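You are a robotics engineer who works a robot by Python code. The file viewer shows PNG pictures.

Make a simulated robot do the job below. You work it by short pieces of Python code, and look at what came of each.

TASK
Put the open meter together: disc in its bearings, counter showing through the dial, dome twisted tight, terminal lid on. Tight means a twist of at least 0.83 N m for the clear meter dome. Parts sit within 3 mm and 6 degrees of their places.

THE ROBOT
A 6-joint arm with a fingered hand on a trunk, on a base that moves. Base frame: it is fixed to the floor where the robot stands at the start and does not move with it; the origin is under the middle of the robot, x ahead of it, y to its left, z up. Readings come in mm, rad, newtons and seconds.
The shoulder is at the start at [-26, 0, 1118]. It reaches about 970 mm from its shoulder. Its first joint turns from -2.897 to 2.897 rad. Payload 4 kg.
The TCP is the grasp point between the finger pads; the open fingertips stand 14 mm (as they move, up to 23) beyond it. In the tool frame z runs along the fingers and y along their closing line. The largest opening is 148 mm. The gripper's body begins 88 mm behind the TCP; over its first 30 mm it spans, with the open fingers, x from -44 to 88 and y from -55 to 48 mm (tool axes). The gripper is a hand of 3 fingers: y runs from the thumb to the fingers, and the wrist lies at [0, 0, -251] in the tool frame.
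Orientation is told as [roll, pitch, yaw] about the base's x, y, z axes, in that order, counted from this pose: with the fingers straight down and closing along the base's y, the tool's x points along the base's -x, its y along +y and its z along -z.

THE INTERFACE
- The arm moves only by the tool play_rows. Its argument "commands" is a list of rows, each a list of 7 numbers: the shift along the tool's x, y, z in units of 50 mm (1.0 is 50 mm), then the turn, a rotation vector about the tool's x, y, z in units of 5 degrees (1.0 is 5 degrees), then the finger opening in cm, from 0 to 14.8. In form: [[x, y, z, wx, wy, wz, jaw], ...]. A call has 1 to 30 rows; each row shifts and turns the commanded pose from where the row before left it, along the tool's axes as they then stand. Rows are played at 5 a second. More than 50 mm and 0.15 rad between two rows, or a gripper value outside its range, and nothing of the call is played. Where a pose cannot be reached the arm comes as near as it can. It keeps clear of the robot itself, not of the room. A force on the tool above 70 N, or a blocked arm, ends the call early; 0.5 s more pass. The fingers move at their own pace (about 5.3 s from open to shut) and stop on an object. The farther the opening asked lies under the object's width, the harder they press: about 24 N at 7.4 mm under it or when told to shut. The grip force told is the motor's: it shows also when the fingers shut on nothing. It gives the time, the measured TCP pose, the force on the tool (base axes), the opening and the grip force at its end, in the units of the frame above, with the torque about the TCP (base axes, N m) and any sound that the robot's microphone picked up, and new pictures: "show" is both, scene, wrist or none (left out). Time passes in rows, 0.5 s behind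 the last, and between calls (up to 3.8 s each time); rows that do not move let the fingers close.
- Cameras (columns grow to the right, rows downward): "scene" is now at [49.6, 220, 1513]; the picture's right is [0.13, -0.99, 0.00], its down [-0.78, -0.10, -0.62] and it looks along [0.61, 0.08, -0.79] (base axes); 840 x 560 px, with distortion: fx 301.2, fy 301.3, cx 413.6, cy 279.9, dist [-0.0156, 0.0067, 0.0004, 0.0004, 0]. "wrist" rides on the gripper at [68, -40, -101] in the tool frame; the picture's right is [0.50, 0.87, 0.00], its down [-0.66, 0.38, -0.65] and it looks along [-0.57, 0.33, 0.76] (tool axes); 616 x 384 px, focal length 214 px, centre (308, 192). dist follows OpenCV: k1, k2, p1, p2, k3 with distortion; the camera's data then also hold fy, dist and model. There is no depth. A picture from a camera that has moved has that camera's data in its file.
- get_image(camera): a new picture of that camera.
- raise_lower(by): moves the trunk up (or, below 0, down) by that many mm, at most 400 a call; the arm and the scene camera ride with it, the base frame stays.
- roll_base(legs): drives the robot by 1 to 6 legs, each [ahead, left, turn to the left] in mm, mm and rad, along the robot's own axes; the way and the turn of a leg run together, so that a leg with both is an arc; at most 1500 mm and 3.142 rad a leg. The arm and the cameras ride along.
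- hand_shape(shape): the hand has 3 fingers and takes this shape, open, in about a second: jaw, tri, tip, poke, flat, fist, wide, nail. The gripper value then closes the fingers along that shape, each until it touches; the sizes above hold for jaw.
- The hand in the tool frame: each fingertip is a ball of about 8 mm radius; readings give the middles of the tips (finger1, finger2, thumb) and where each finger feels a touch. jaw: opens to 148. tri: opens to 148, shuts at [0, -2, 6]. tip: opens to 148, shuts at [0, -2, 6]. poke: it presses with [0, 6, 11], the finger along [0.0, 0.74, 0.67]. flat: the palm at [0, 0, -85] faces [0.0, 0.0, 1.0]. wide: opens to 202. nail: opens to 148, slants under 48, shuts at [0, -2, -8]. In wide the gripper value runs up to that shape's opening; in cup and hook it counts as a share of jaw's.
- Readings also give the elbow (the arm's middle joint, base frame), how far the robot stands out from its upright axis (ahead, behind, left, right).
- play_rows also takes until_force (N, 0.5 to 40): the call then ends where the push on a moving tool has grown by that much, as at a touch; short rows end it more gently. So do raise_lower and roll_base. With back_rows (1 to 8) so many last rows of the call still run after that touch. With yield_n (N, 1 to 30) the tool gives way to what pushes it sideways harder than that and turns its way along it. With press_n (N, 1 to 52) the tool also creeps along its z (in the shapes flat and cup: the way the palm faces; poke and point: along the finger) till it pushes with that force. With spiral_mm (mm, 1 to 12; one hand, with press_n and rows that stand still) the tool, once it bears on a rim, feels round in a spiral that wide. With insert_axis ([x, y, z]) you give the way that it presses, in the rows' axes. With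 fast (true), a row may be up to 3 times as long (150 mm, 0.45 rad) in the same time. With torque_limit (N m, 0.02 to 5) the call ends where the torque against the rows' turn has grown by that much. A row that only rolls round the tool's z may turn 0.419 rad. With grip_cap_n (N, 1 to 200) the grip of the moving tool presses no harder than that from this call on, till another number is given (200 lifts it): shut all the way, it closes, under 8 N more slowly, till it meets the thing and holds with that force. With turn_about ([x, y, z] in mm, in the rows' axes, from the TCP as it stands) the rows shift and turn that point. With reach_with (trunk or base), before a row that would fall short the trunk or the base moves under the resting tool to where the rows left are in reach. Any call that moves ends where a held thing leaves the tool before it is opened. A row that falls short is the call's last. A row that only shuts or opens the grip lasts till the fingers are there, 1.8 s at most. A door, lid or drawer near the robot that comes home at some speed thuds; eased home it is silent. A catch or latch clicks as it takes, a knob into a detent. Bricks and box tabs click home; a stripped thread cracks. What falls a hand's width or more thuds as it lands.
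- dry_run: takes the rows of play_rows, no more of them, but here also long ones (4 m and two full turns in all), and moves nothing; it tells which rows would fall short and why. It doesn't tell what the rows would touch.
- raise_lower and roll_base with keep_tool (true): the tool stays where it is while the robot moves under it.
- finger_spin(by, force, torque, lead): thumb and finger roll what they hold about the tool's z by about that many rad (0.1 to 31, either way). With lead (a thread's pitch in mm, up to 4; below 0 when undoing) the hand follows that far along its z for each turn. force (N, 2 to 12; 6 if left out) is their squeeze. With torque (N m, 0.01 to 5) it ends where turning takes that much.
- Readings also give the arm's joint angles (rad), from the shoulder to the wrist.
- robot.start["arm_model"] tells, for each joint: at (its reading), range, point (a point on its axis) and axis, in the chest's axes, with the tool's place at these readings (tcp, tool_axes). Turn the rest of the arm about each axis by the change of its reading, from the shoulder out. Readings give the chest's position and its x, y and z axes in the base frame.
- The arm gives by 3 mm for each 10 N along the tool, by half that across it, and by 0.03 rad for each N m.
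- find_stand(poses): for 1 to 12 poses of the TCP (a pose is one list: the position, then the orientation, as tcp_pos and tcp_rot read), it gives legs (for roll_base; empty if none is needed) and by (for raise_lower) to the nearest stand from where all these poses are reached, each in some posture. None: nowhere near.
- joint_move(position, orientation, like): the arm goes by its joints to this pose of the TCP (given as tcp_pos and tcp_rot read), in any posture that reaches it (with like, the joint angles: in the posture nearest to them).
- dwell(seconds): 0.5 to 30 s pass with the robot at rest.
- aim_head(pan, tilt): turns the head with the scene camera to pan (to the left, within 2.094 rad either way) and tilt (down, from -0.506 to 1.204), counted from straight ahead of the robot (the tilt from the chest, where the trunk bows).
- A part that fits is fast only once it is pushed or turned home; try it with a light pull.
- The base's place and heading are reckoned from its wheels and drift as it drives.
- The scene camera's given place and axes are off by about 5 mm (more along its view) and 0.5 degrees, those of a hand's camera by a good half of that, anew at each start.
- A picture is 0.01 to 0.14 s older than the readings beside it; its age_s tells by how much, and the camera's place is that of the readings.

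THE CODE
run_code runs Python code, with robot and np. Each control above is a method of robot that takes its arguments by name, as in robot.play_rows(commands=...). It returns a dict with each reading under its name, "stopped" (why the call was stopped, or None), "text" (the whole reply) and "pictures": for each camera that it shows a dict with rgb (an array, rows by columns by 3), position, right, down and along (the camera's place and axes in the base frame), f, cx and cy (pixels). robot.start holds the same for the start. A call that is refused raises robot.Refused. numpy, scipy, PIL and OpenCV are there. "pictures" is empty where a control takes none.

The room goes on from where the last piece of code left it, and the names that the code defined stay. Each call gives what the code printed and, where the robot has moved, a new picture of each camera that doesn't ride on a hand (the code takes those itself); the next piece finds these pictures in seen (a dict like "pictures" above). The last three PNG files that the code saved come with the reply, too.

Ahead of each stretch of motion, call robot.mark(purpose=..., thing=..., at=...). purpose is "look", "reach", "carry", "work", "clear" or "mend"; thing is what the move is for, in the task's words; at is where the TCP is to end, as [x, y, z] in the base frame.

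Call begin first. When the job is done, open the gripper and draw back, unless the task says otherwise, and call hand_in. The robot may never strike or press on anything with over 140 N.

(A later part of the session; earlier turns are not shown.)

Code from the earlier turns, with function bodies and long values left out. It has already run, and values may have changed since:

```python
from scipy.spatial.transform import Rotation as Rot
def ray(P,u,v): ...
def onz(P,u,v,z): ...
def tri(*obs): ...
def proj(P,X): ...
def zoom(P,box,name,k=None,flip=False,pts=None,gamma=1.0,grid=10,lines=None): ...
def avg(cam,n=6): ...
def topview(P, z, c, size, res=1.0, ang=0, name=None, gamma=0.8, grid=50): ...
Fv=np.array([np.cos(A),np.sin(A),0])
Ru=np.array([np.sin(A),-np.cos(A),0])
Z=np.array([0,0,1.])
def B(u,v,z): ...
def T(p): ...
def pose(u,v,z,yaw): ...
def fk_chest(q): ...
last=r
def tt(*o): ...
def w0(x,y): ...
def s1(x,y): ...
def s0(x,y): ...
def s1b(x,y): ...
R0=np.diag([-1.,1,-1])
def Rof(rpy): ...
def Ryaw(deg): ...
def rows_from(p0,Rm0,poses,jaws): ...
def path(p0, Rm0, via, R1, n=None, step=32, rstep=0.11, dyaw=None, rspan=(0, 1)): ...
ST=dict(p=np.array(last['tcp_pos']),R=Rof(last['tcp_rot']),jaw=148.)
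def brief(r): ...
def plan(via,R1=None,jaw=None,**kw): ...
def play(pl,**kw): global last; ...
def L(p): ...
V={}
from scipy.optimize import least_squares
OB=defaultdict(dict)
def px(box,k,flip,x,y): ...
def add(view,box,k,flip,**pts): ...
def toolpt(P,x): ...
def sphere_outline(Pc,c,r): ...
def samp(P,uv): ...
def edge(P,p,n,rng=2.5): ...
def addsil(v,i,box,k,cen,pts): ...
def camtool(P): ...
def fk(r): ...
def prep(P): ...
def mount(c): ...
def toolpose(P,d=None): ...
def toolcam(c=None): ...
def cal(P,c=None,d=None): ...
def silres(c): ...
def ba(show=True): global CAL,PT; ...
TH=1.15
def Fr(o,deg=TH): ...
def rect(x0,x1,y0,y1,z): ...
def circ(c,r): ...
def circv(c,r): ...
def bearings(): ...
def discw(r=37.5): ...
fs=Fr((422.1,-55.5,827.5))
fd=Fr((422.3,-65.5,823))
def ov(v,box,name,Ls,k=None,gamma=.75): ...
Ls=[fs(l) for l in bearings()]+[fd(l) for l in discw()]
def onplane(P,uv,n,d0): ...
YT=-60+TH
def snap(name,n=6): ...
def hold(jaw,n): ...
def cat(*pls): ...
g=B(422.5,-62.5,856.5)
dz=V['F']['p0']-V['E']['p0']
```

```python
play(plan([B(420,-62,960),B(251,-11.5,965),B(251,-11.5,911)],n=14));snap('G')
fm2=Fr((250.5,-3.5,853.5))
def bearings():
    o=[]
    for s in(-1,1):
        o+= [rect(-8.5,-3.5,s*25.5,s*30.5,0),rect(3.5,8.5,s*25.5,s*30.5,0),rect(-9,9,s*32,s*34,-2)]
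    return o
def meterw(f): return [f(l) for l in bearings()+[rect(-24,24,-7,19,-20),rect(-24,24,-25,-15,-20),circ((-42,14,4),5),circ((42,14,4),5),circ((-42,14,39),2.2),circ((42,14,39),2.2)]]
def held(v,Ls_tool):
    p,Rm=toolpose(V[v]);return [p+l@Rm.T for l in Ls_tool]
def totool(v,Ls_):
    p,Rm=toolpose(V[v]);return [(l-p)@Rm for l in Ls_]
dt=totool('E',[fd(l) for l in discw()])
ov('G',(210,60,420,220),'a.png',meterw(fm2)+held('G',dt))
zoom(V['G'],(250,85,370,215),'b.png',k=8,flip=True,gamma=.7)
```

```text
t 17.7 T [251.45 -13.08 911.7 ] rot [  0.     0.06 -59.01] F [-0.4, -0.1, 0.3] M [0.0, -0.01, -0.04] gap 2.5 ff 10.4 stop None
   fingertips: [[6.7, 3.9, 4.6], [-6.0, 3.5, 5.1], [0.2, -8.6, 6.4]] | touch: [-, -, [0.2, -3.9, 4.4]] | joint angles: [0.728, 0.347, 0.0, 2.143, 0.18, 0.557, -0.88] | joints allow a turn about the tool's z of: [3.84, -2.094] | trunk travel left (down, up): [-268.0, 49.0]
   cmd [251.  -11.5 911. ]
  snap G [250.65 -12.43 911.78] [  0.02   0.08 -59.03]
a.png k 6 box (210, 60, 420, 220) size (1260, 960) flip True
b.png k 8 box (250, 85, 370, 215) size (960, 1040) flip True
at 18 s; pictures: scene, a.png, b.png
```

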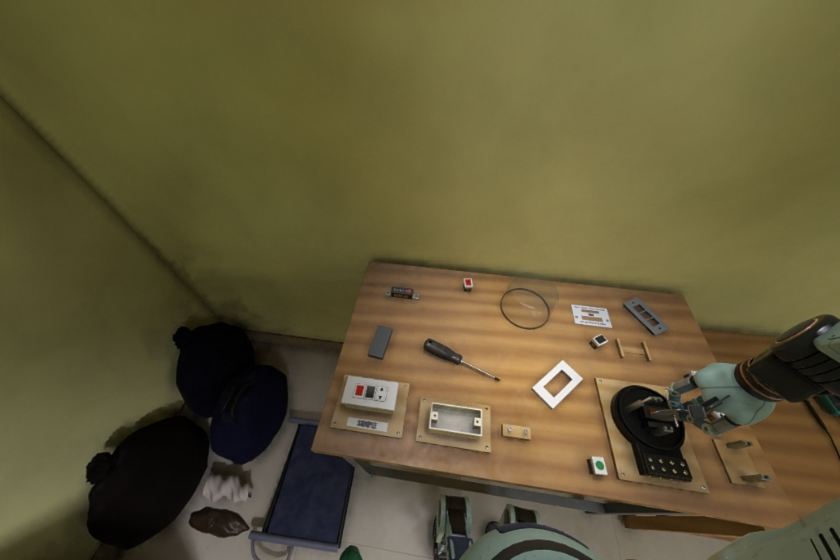

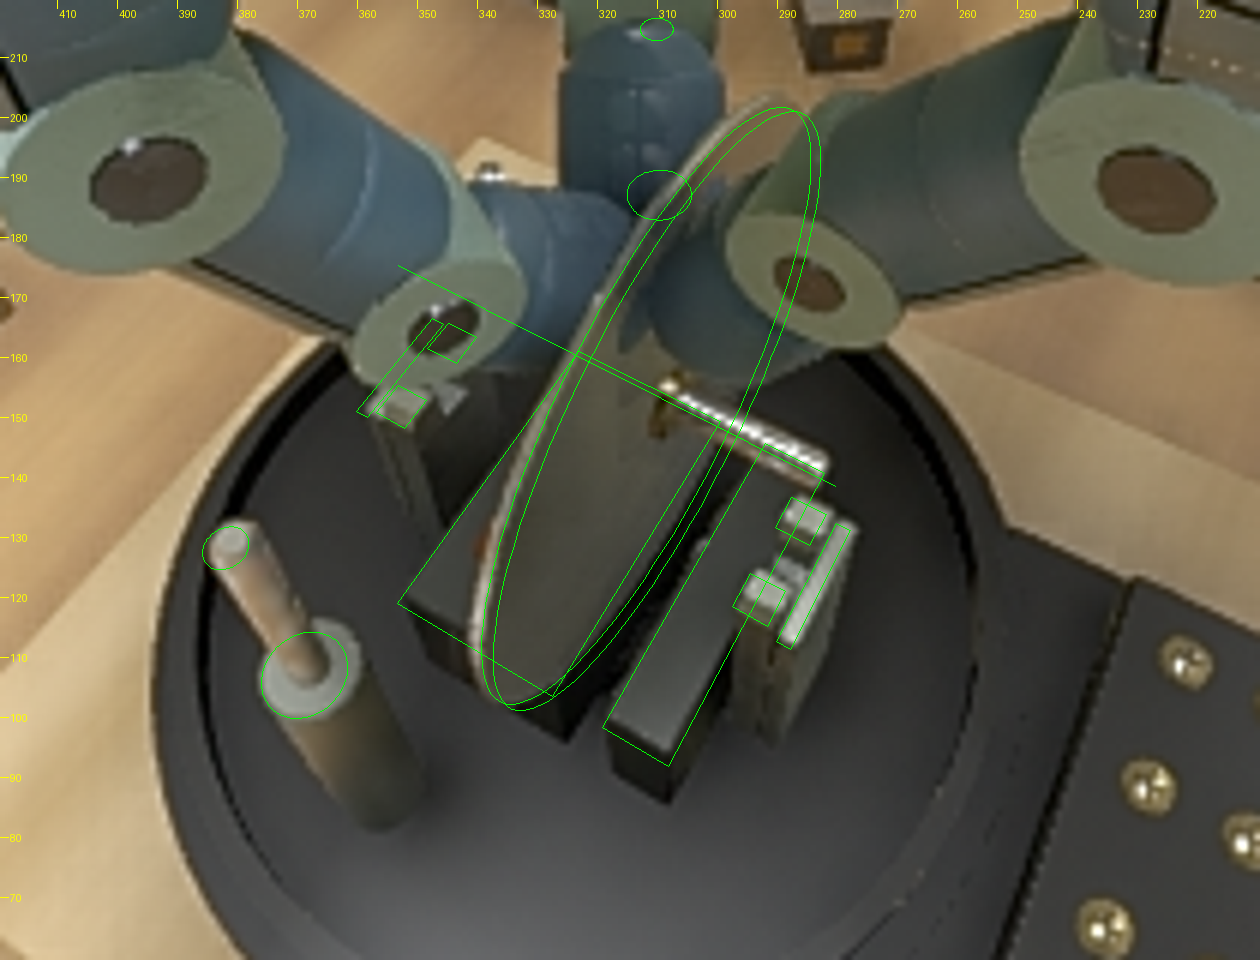

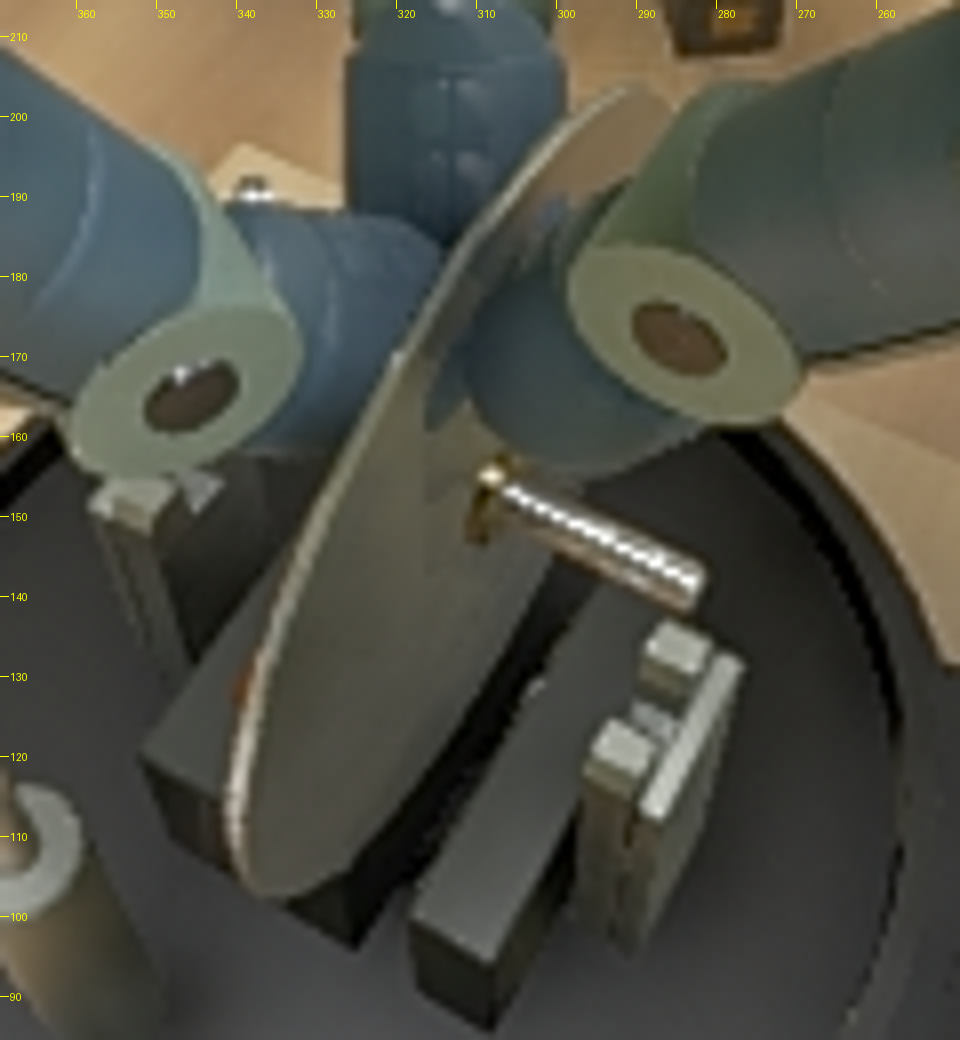

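```python
add('G',(250,85,370,215),8,True,nL=(622,746),nR=(678,645),fL=(135,497),cBL=(138,757),mBL=(410,917),mFL=(489,962),sBR=(253,190),eL=(652,808),eR=(731,660))
add('B',(290,62,370,145),12,True,eL=(689,742),eR=(832,544),fL=(152,219),fR=(257,116))
add('A',(200,70,340,185),8,True,eL=(788,613),eR=(898,557),fL=(562,244),fR=(629,215))
add('G',(210,60,420,220),6,True,pinL=(231,542),shL=(312,668),t4=(1186,662),t3=(1148,789),t2=(1104,930))
add('F',(230,80,390,220),7,True,snL=(720,643),snR=(771,549),seL=(750,700),seR=(825,562),stBL=(138,692))
add('D',(190,80,430,260),5,True,snL=(711,609),seL=(735,658),stBL=(272,663),sfR=(420,383))
ba(('sn','sf','se','pin','sh','n','f','c','sB','m','e'))
def edges(v,box,k,pts,cen):
    c=np.array(px(box,k,True,*cen));P=[np.array(px(box,k,True,*q)) for q in pts];return P
from scipy.spatial import ConvexHull
def hulldist(uv,pts):
    H=ConvexHull(uv).equations;return (np.array(pts)@H[:,:2].T+H[:,2]).max(1)
tt_=np.linspace(0,2*np.pi,240)
def snapedge(P,uv,pts,rng=1.3):
    H=ConvexHull(uv).equations;o=[]
    for p in pts:
        n=H[np.argmax(H[:,:2]@p+H[:,2]),:2];o.append(edge(P,p,n,rng)[0])
    return np.array(o)
bx=(250,85,370,215)
gp=[px(bx,8,True,*q) for q in [(665,95),(635,85),(600,97),(540,150),(480,222),(430,295),(365,403),(315,500),(270,610),(240,700),(224,800),(230,860),(250,892),(285,898),(330,878),(400,800),(470,705),(520,622)]]
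gend=px(bx,8,True,699,590);ghub=px(bx,8,True,494,497)
def discm(x,r=37.5,h=.8):
    Rm=np.stack([Ru,Fv,Z],1)@Rot.from_rotvec(np.radians([x[3],0,x[4]])).as_matrix();c=B(*x[:3])
    return [c+l@Rm.T for l in(circv((0,-h,0),r),circv((0,h,0),r),np.array([[0,-20.,0],[0,-3,0],[0,40,0]]))]
Gc=cal(V['G'])
for r in(37,37.5,38):
    def rs(x):
        m=discm(x,r);sp=proj(Gc,m[2]);d=sp[2]-sp[0];n=np.array([-d[1],d[0]])/np.linalg.norm(d)
        return np.r_[hulldist(proj(Gc,np.vstack(m[:2])),gp),(np.array(gend)-sp[0])@n*2,(np.array(ghub)-sp[1])@n]
    s=least_squares(rs,[251,-14,878,0,1]);print(r,s.x,np.std(s.fun),T(discm(s.x)[2]),proj(Gc,discm(s.x)[2])[0]-gend)
Dc=cal(V['D']);dp=[px((190,80,430,260),5,True,*q) for q in [(705,289),(731,330),(452,745),(482,788),(560,450),(655,319),(490,590)]]
zoom(V['D'],(265,90,355,210),'a.png',k=9,flip=True,gamma=.9)
print(T(toolpose(V['G'])[0]))
```

```text
A [ 0.03 -0.35  0.07  0.03  0.03 -0.02] [171.16 -10.03 991.29]
B [-0.37 -0.41 -0.18 -0.02  0.01 -0.07] [265.28 -20.61 961.3 ]
C [ 0.4   0.03  0.53  0.   -0.03  0.01] [410.93 -54.83 905.11]
G [-0.22  0.5  -0.22 -0.    0.01  0.02] [250.11 -12.37 911.57]
W1 [ 0.04  0.09  0.07 -0.01 -0.02  0.04] [-240.     24.69 1090.95]
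F [-0.04  0.1  -0.21 -0.    0.01  0.01] [420.73 -61.03 871.17]
D [ 0.11  0.03  0.03  0.01 -0.01 -0.01] [421.59 -62.27 856.47]
cal [-2.43 -0.66  1.22  0.19 -0.22  0.34  1.89 -1.93  9.21 -0.24 -0.42 -0.79 -0.08  0.01] 
sd  [0.34 0.5  0.92 0.12 0.11 0.07 1.92 1.78 1.92 0.13 0.14 0.09 0.72 0.26] rms px 0.19281081942406983 sil 0.4819562867190039
sBL [173.14  74.45 788.65] {'A': 0.2, 'B': 0.0, 'S': 0.2}
sBR [325.37  77.69 788.58] {'A': 0.2, 'B': 0.2, 'S': 0.2, 'C': 0.2, 'G': 0.2}
pinL [208.53  10.   891.8 ] {'A': 0.2, 'B': 0.1, 'G': 0.1}
pinR [292.5   10.77 893.1 ] {'A': 0.3, 'B': 0.2, 'S': 0.1, 'C': 0.1}
shL [208.56   9.05 857.79] {'A': 0.4, 'B': 0.0, 'G': 0.2}
shR [292.18  10.44 857.85] {'A': 0.1, 'B': 0.1, 'C': 0.0}
cBL [226.68  14.89 833.23] {'A': 0.3, 'B': 0.2, 'G': 0.1}
cBR [274.4   16.01 833.33] {'A': 0.1, 'B': 0.1}
cFR [274.71  -9.83 833.66] {'A': 0.3, 'B': 0.1, 'S': 0.7}
cFL [227.21 -11.1  834.36] {'A': 0.3, 'B': 0.2, 'S': 0.5}
mBL [227.96 -18.21 829.77] {'A': 0.6, 'B': 0.2, 'G': 0.5}
mBR [274.42 -18.26 834.15] {'A': 0.0, 'B': 0.0}
mFL [227.43 -28.16 835.04] {'A': 0.1, 'B': 0.1, 'G': 0.1}
nL [245.1  -32.2  855.81] {'A': 0.1, 'B': 0.1, 'G': 0.0}
nR [256.79 -31.94 855.39] {'A': 0.6, 'B': 0.0, 'G': 0.3}
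fL [244.39  25.54 851.65] {'A': 0.5, 'B': 0.5, 'G': 0.1}
fR [256.33  24.8  852.93] {'A': 0.7, 'B': 0.4}
snL [416.49 -83.83 829.17] {'C': 0.3, 'B': 0.1, 'A': 0.1, 'F': 0.3, 'D': 0.3}
snR [428.51 -83.43 828.35] {'C': 0.0, 'B': 0.1, 'A': 0.2, 'F': 0.1}
sfL [414.91 -28.18 829.26] {'C': 0.0, 'B': 0.0}
sfR [427.8  -27.91 827.37] {'C': 0.5, 'B': 0.2, 'D': 0.2}
seL [414.   -88.71 825.3 ] {'C': 0.4, 'B': 0.4, 'A': 0.2, 'F': 0.3, 'D': 0.2}
seR [431.37 -88.56 825.73] {'C': 0.3, 'B': 0.1, 'A': 0.1, 'F': 0.2}
eL [242.45 -36.89 851.82] {'G': 0.5, 'B': 0.1, 'A': 0.5}
eR [260.53 -36.61 850.92] {'G': 0.3, 'B': 0.5, 'A': 0.5}
37 [249.18 -15.35 882.24   1.12   0.82] 0.39233963160438995 [[249.47 -35.35 881.85]
 [249.22 -18.35 882.19]
 [248.61  24.64 883.02]] [ 0.18 -0.5 ]
37.5 [250.05 -14.82 880.51   1.1    0.82] 0.392072427744709 [[250.34 -34.81 880.13]
 [250.1  -17.82 880.45]
 [249.48  25.17 881.28]] [ 0.54 -0.31]
38 [250.92 -14.29 878.78   1.08   0.81] 0.39182941061377097 [[251.21 -34.28 878.4 ]
 [250.97 -17.29 878.72]
 [250.36  25.7  879.54]] [ 0.89 -0.13]
a.png k 9 box (265, 90, 355, 210) size (810, 1080) flip True
[250.11 -12.37 911.57]
at 18 s; pictures: a.png
```

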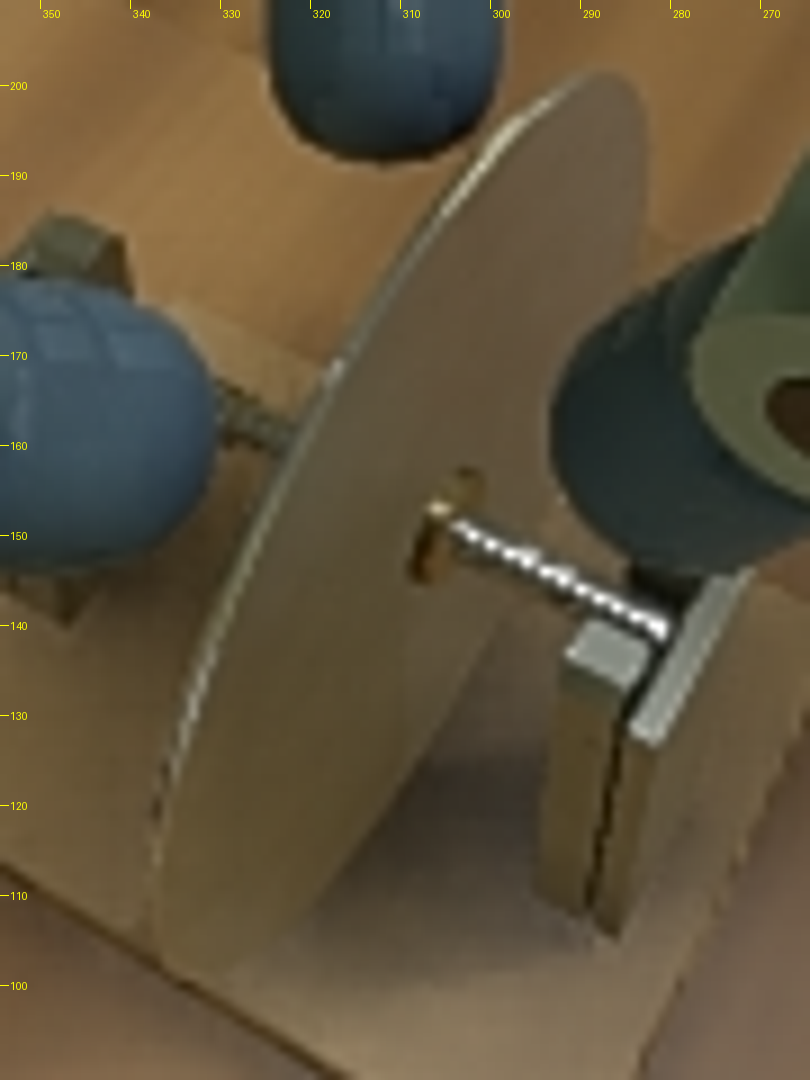

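```python
dt=totool('G',discm(s.x,38))
play(plan([B(250.9,-11.0,891.5)],n=5),until_force=4);snap('H')
fm2=Fr((250.55,-3.9,855))
def meterw(f): return [f(l) for l in bearings()+[rect(-24,24,-6.5,19.5,-21.5),rect(-24,24,-24,-14,-21.5),circ((-42,14,2.8),5.5),circ((42,14,2.8),5.5),circ((-42,14,37.5),2.2),circ((42,14,37.5),2.2)]]
ov('H',(210,70,420,230),'a.png',meterw(fm2)+held('H',dt))
zoom(V['H'],(210,70,420,230),'b.png',k=6,flip=True,gamma=.7)
```

```text
t 19.0 T [250.46 -10.19 892.7 ] rot [  0.     0.17 -59.01] F [0.4, -0.9, -0.1] M [-0.03, -0.01, 0.01] gap 2.5 ff 10.0 stop None
   fingertips: [[6.7, 3.9, 4.6], [-6.0, 3.5, 5.1], [0.2, -8.6, 6.4]] | touch: [-, -, [-0.3, -4.5, 5.1]] | joint angles: [0.719, 0.391, 0.0, 2.147, 0.194, 0.51, -0.888] | joints allow a turn about the tool's z of: [3.84, -2.094] | trunk travel left (down, up): [-268.0, 49.0]
   cmd [250.9 -11.  891.5]
  snap H [249.83 -10.28 892.58] [ -0.05   0.17 -59.01]
a.png k 6 box (210, 70, 420, 230) size (1260, 960) flip True
b.png k 6 box (210, 70, 420, 230) size (1260, 960) flip True
at 19 s; pictures: scene, a.png, b.png
```

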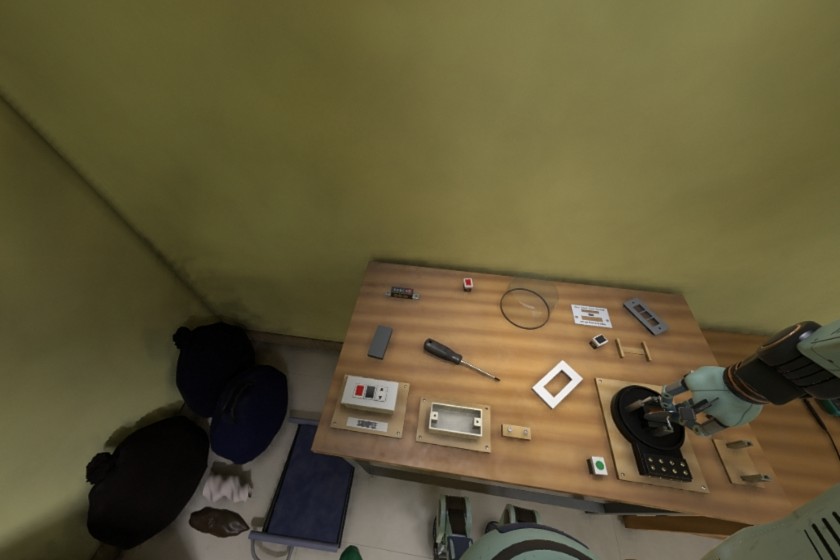

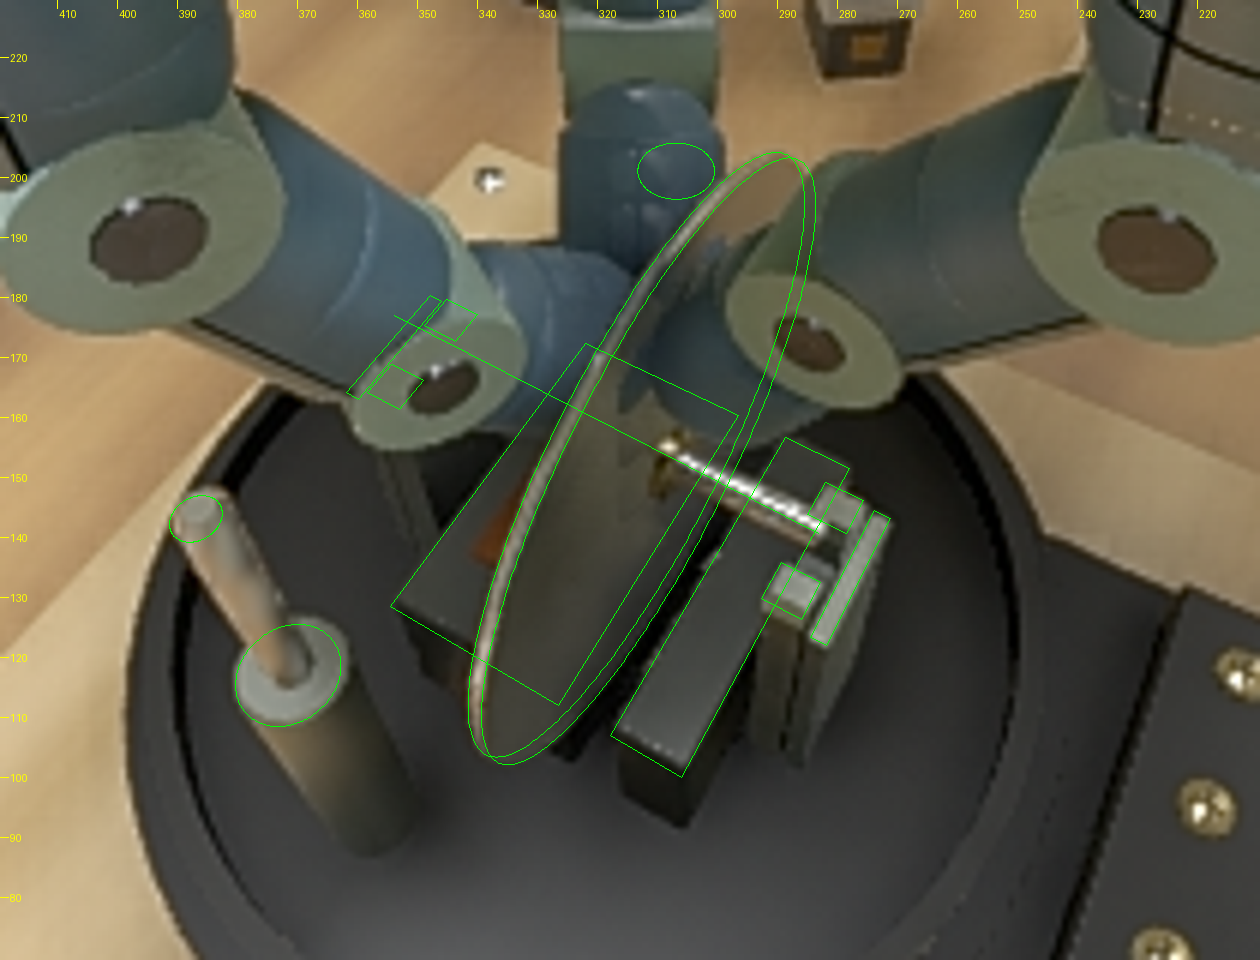

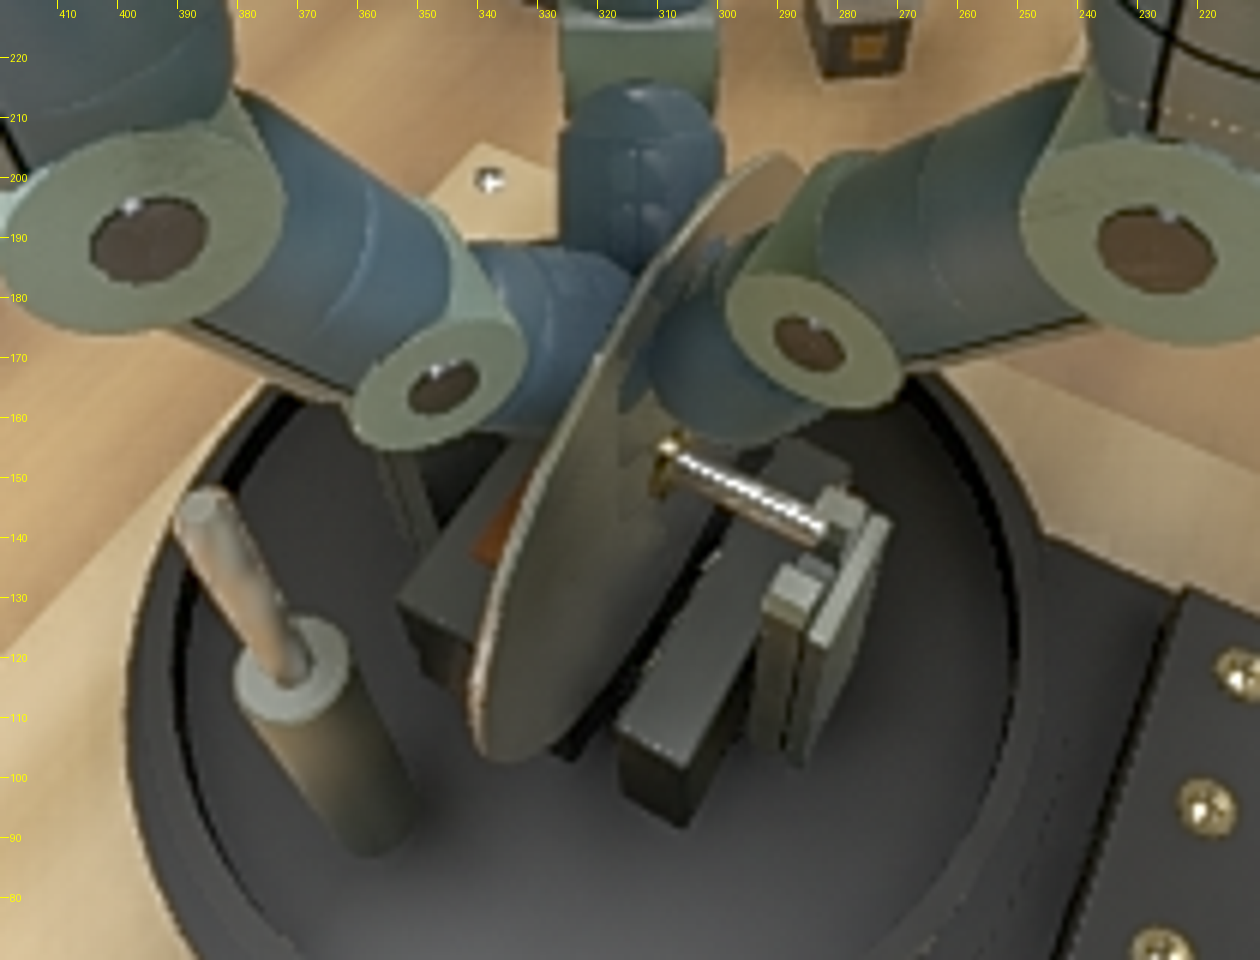

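```python
def locate(v):
    P=V[v];ns=[n for n in OB if v in OB[n] and n in PT];X=np.array([B(*PT[n]) for n in ns]);uv=np.array([OB[n][v] for n in ns])
    s=least_squares(lambda d:np.r_[d/np.array([.7,.7,.7,.06,.06,.06]),((proj(cal(P,None,d),X)-uv)/.35).ravel()],np.zeros(6),loss='soft_l1',f_scale=1.5)
    P['d']=s.x;print('locate',v,T(toolpose(P)[0]),dict(zip(ns,np.round(np.linalg.norm(s.fun[6:].reshape(-1,2),axis=1)*.35,1).tolist())))
add('H',(210,70,420,230),6,True,sBR=(489,180),pinL=(200,512),shL=(292,668),t3=(1206,809),t4=(1241,674),eL=(819,641),eR=(882,518),mFL=(683,768),nL=(791,586),nR=(841,506))
locate('H');sp=T(held('H',dt)[2]);print(sp)
dv=-33.9-sp[0,1];du=250.95-sp[0,0];print(du,dv)
c=T(ST['p'])+np.array([np.clip(du,-1,1),np.clip(dv,-2,2)*.8,0])
play(plan([B(c[0],c[1],890),B(c[0],c[1],880.5)],n=6),until_force=3);snap('I')
ov('I',(210,70,420,230),'a.png',meterw(fm2)+held('I',dt))
zoom(V['I'],(250,90,370,210),'b.png',k=8,flip=True,gamma=.7)
```

```text
locate H [249.33 -10.38 892.88] {'sBR': 0.4, 'pinL': 0.3, 'shL': 0.5, 'mFL': 0.3, 'nL': 0.5, 'nR': 0.7, 't3': 0.0, 't4': 0.4, 'eL': 0.3, 'eR': 0.1}
[[250.4  -32.32 859.74]
 [250.16 -15.33 860.04]
 [249.55  27.66 860.81]]
0.5474404472516881 -1.57622801418988
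t 20.4 T [250.13 -11.97 882.  ] rot [  0.     0.17 -59.01] F [0.8, -0.5, -0.4] M [0.0, 0.0, 0.01] gap 2.5 ff 9.8 stop None
   fingertips: [[6.7, 3.9, 4.6], [-6.0, 3.5, 5.1], [0.2, -8.6, 6.4]] | touch: [-, -, [-0.1, -3.4, 5.1]] | joint angles: [0.721, 0.414, 0.0, 2.152, 0.204, 0.48, -0.902] | joints allow a turn about the tool's z of: [3.84, -2.094] | trunk travel left (down, up): [-268.0, 49.0]
   cmd [251.45 -12.26 880.5 ]
  snap I [250.11 -12.1  881.81] [  0.01   0.16 -59.  ]
a.png k 6 box (210, 70, 420, 230) size (1260, 960) flip True
b.png k 8 box (250, 90, 370, 210) size (960, 960) flip True
at 20 s; pictures: scene, a.png, b.png
```

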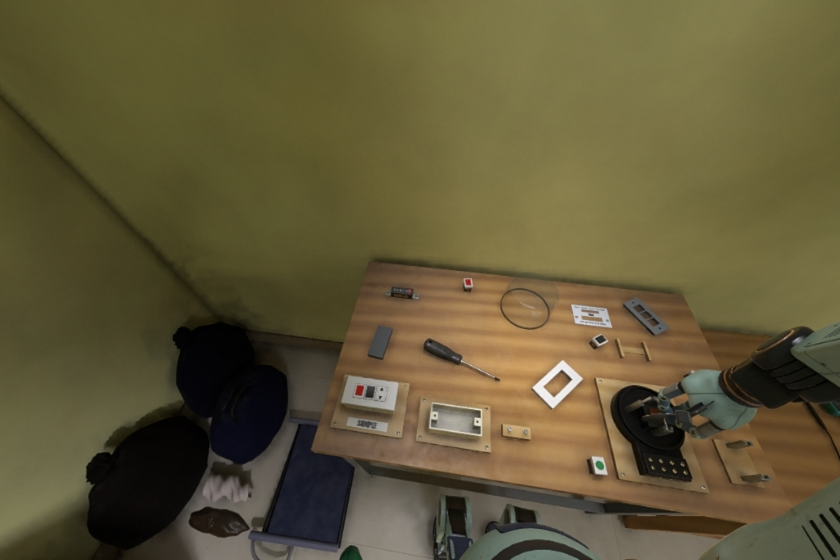

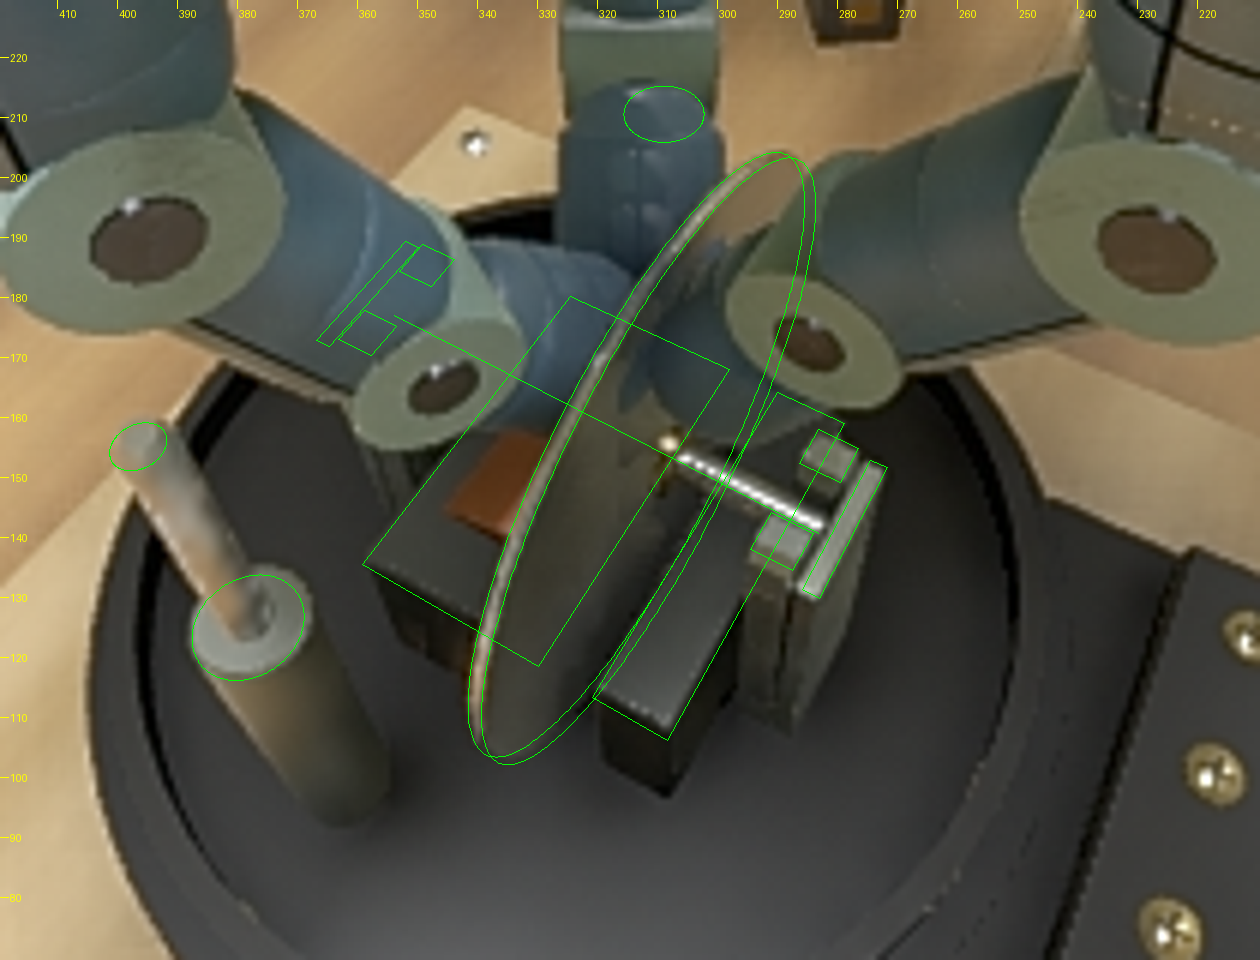

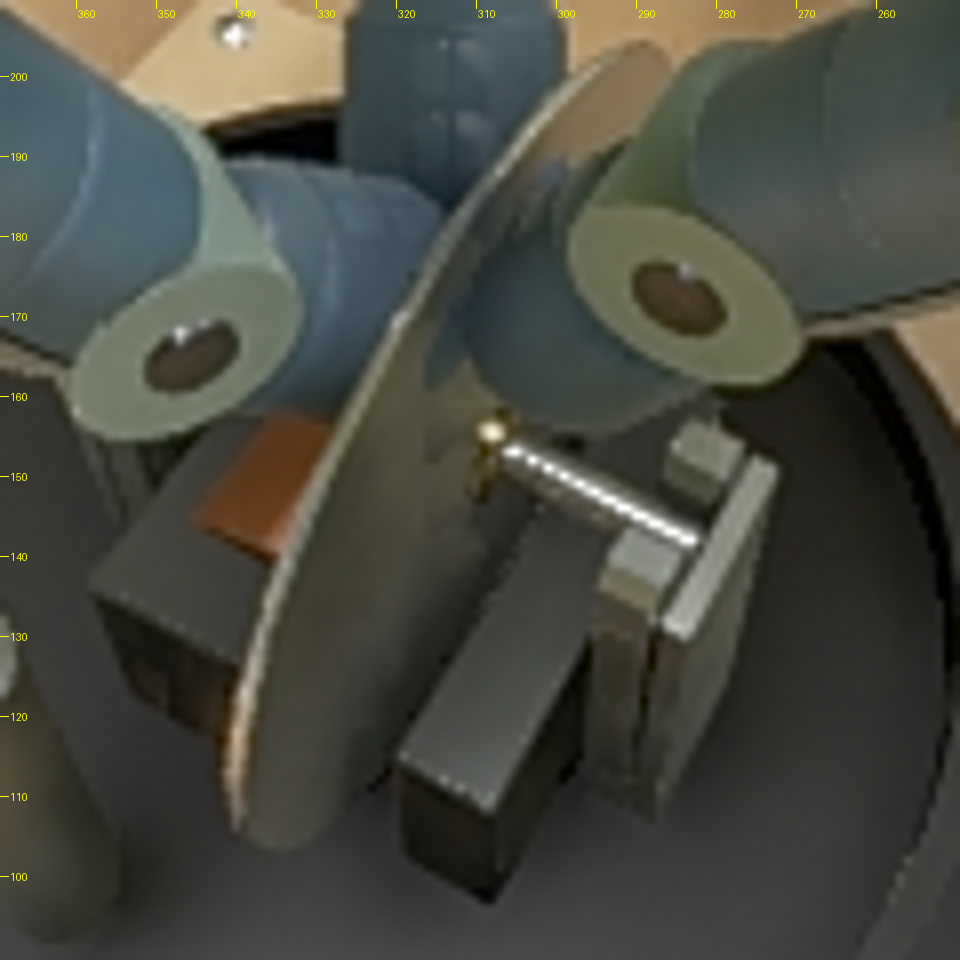

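```python
c=T(ST['p'])
robot.mark(purpose='clear',thing='disc',at=L(B(c[0],c[1],925)))
play(hold(14,1))
play(plan([B(c[0],c[1],925)],n=4));snap('J')
robot.mark(purpose='reach',thing='counter',at=L(B(-347.5,261,850)))
pl=plan([B(235,-5,985),B(-340,258,970),B(-347.5,261,850)],jaw=64,n=22)
d=robot.dry_run(commands=pl[0]);print(d['text'])
if 'every row is in reach' in d['text']:
    play(pl);snap('K')
    zoom(V['K'],(0,0,616,384),'b.png',flip=True,grid=50,gamma=.8)
    zoom(V['K'],(240,65,380,190),'c.png',k=8,flip=True,gamma=.7)
ov('J',(240,50,400,200),'a.png',discm([250.75,-13.9,848.3,0,TH],38))
```

```text
t 21.6 T [249.13 -12.09 881.9 ] rot [  0.     0.06 -59.01] F [0.0, -0.4, -0.7] M [0.0, 0.02, 0.01] gap 13.2 ff 0.2 stop None
   mean force: [0.01, -0.07, -0.12] | fingertips: [[12.2, 6.8, 4.5], [-11.4, 7.6, 6.0], [-0.6, -14.9, 6.3]] | joint angles: [0.721, 0.415, 0.0, 2.152, 0.206, 0.478, -0.902] | joints allow a turn about the tool's z of: [3.84, -2.094] | trunk travel left (down, up): [-268.0, 49.0]
   cmd [251.45 -12.26 880.5 ]
t 22.8 T [249.62 -10.64 927.7 ] rot [  0.     0.06 -59.01] F [-0.3, -1.1, 0.2] M [0.02, 0.01, -0.01] gap 13.4 ff 0.0 stop None
   fingertips: [[12.5, 7.8, 6.8], [-12.6, 6.7, 5.2], [-0.6, -14.9, 6.3]] | joint angles: [0.728, 0.314, 0.0, 2.136, 0.169, 0.593, -0.869] | joints allow a turn about the tool's z of: [3.84, -2.094] | trunk travel left (down, up): [-268.0, 49.0]
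   cmd [251.45 -12.26 925.  ]
  snap J [249.43 -10.83 926.93] [  0.01   0.15 -59.  ]
every row is in reach
fingertips at the last pose, as now bent (base frame): [[601.0, 847.0, 845.0], [614.0, 824.0, 845.0], [589.0, 824.0, 845.0]]
t 27.6 T [-347.39  261.3   849.9 ] rot [  0.     0.06 -59.01] F [0.4, 0.5, -0.7] M [-0.01, 0.0, 0.01] gap 63.3 ff 0.1 stop None
   fingertips: [[34.5, 19.8, 5.7], [-34.6, 20.1, 5.2], [0.5, -39.8, 5.9]] | joint angles: [-0.508, 1.021, 0.0, 0.946, -0.075, 1.054, 0.538] | joints allow a turn about the tool's z of: [2.443, -3.491] | trunk travel left (down, up): [-268.0, 49.0]
   cmd [-347.5  261.   850. ]
  snap K [-347.91  260.67  849.28] [ -0.03   0.06 -59.06]
b.png k 2 box (0, 0, 616, 384) size (1232, 768) flip True
c.png k 8 box (240, 65, 380, 190) size (1120, 1000) flip True
a.png k 6 box (240, 50, 400, 200) size (960, 900) flip True
at 28 s; pictures: scene, b.png, c.png, a.png
```

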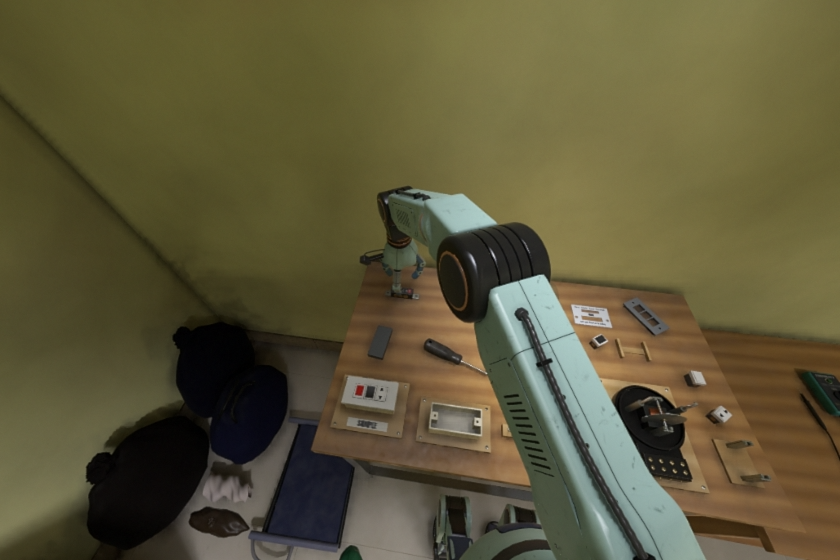

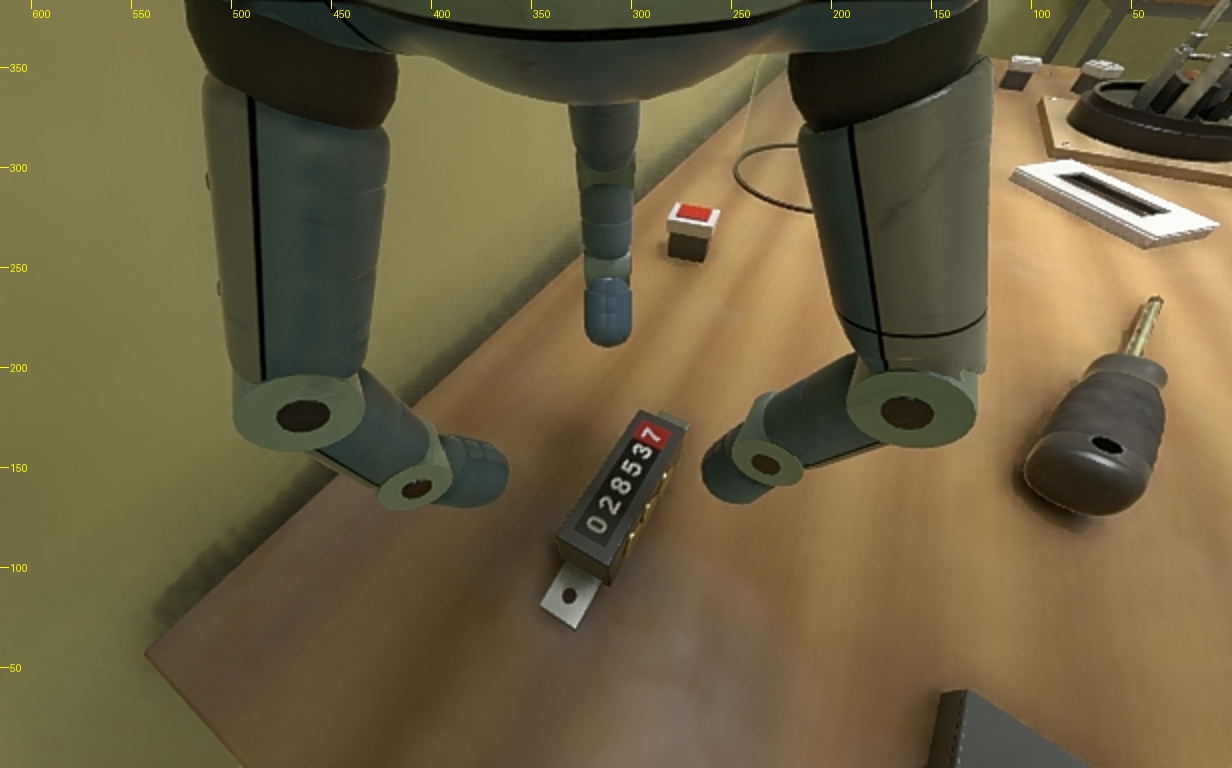

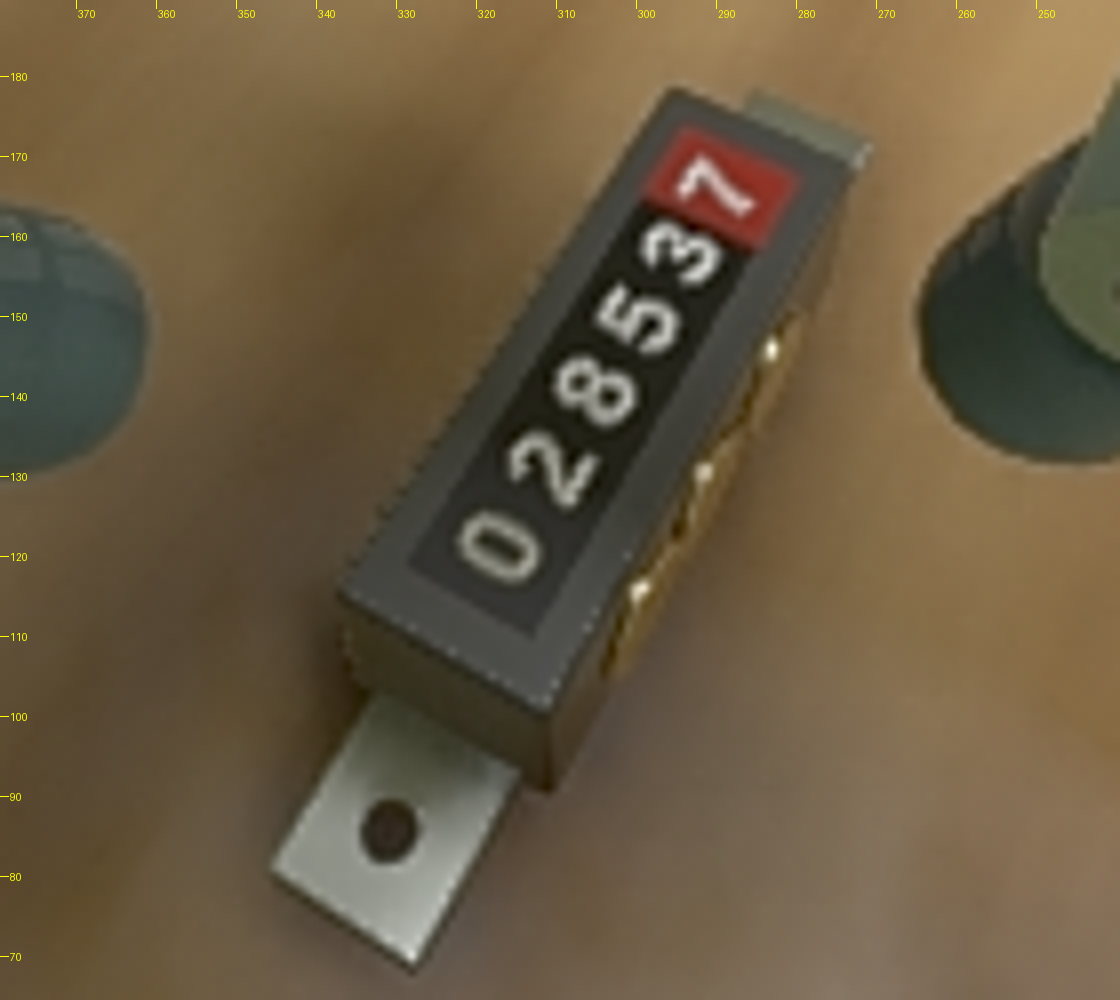

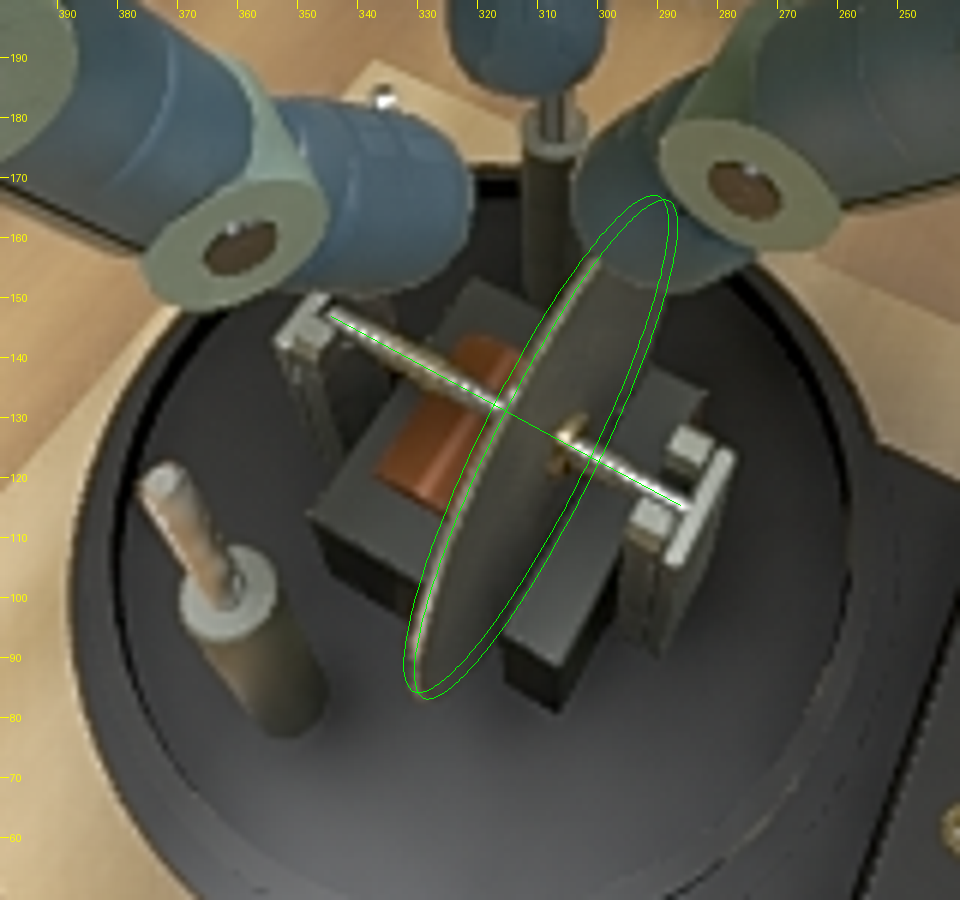

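```python
bx=(240,65,380,190)
KP=dict(tBL=(337,592),tFL=(547,715),tFR=(858,172),tBR=(673,86),bFL=(551,793),eBL=(270,866),eFL=(414,967),eBR=(756,90),eFR=(875,145),hL=(389,831))
def kmodel(x):
    u,v,th,a,b,h,ea,eb,z0,et=x;f=Fr((u,v,z0),th)
    return {k:f(p)[0] for k,p in dict(tBL=(-a,b,h),tFL=(-a,-b,h),tFR=(a,-b,h),tBR=(a,b,h),bFL=(-a,-b,0),eBL=(-ea,eb,et),eFL=(-ea,-eb,et),eBR=(ea,eb,et),eFR=(ea,-eb,et),hL=(-42,0,et),hR=(42,0,et)).items()}
add('K',bx,8,True,khL=(389,831));add('K',(0,0,616,384),2,True,red=(694,213),scrH=(1107,445),scrT=(1158,298),wh1=(1010,178),lBR=(967,690),sBL=(1063,146))
ba(('k','red','l','scr'))
Kc=cal(V['K'])
def rs(x):
    m=kmodel(x);o=[proj(Kc,m[k])[0]-px(bx,8,True,*q) for k,q in KP.items()]
    for v in('W1','S'):
        for k in'LR': o.append(.5*(proj(cal(V[v]),m['h'+k])[0]-OB['kh'+k][v]))
    return np.r_[np.concatenate(o),(x[9]-2)/3]
s=least_squares(rs,[-347,257,1,32,10,20,50,8,777,2]);KX=s.x;print(KX,np.std(s.fun))
print('hole dia',np.linalg.norm(onz(Kc,*px(bx,8,True,360,831),KX[8]+2)-onz(Kc,*px(bx,8,True,419,831),KX[8]+2)))
Ic=cal(V['I']);zoom(V['I'],(355,105,415,170),'a.png',k=14,flip=True)
zoom(V['C'],(490,15,600,65),'b.png',k=12,flip=True)
```

```text
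A [ 0.09 -0.33  0.2   0.07  0.05 -0.01] [171.17  -9.97 991.43]
B [-0.27 -0.54 -0.48 -0.03  0.   -0.08] [265.44 -20.58 961.01]
K [-0.19  0.2  -0.26 -0.   -0.01  0.02] [-348.17  260.61  849.02]
C [ 0.32  0.02  0.59  0.01 -0.03  0.01] [410.9  -54.9  905.17]
G [-0.16  0.38 -0.31  0.01  0.01  0.02] [250.24 -12.38 911.48]
H [-0.26  0.28  0.22 -0.02 -0.01  0.  ] [249.46 -10.37 892.8 ]
W1 [ 0.46 -0.22  0.26 -0.03 -0.04  0.02] [-239.52   24.9  1091.15]
F [-0.08  0.1  -0.21 -0.    0.01  0.01] [420.71 -61.06 871.17]
D [ 0.07  0.05  0.05  0.01 -0.01 -0.01] [421.56 -62.28 856.49]
cal [-2.64 -0.79  1.15  0.13 -0.17  0.36  1.98 -0.63  9.2  -0.13 -0.39 -0.78 -0.82 -0.03] 
sd  [0.3  0.46 0.85 0.1  0.08 0.06 1.76 1.65 1.58 0.12 0.12 0.07 0.58 0.26] rms px 0.2508068706045555 sil 0.4993597214730092
khL [-386.74  254.07  782.23] {'S': 0.7, 'W1': 0.1, 'K': 0.1}
khR [-303.8   255.94  782.21] {'S': 0.0, 'W1': 0.0}
red [-158.    310.4   809.02] {'S': 0.2, 'W1': 0.3, 'A': 0.3, 'K': 0.1}
scrH [-244.16  102.78  810.67] {'S': 0.1, 'W1': 0.2, 'K': 0.1}
scrT [-64.92  40.08 784.24] {'S': 0.5, 'W1': 0.2, 'A': 0.3, 'K': 0.2}
lBL [-389.01  138.83  791.49] {'S': 0.1, 'W1': 0.1}
lBR [-349.02  134.59  791.83] {'S': 0.3, 'W1': 0.2, 'K': 0.0}
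lFR [-355.75   47.46  795.64] {'S': 0.3, 'W1': 0.2}
lFL [-396.28   51.97  793.43] {'S': 0.3, 'W1': 0.3}
wh1 [ 88.27 118.33 786.49] {'A': 0.8, 'B': 0.6, 'K': 3.0}
[-344.8   254.58    0.8    31.44   10.65   21.65   49.68    7.81  780.42    1.94] 0.16544365255609494
hole dia 5.3152547732975295
a.png k 14 box (355, 105, 415, 170) size (840, 910) flip True
b.png k 12 box (490, 15, 600, 65) size (1320, 600) flip True
at 28 s; pictures: a.png, b.png
```

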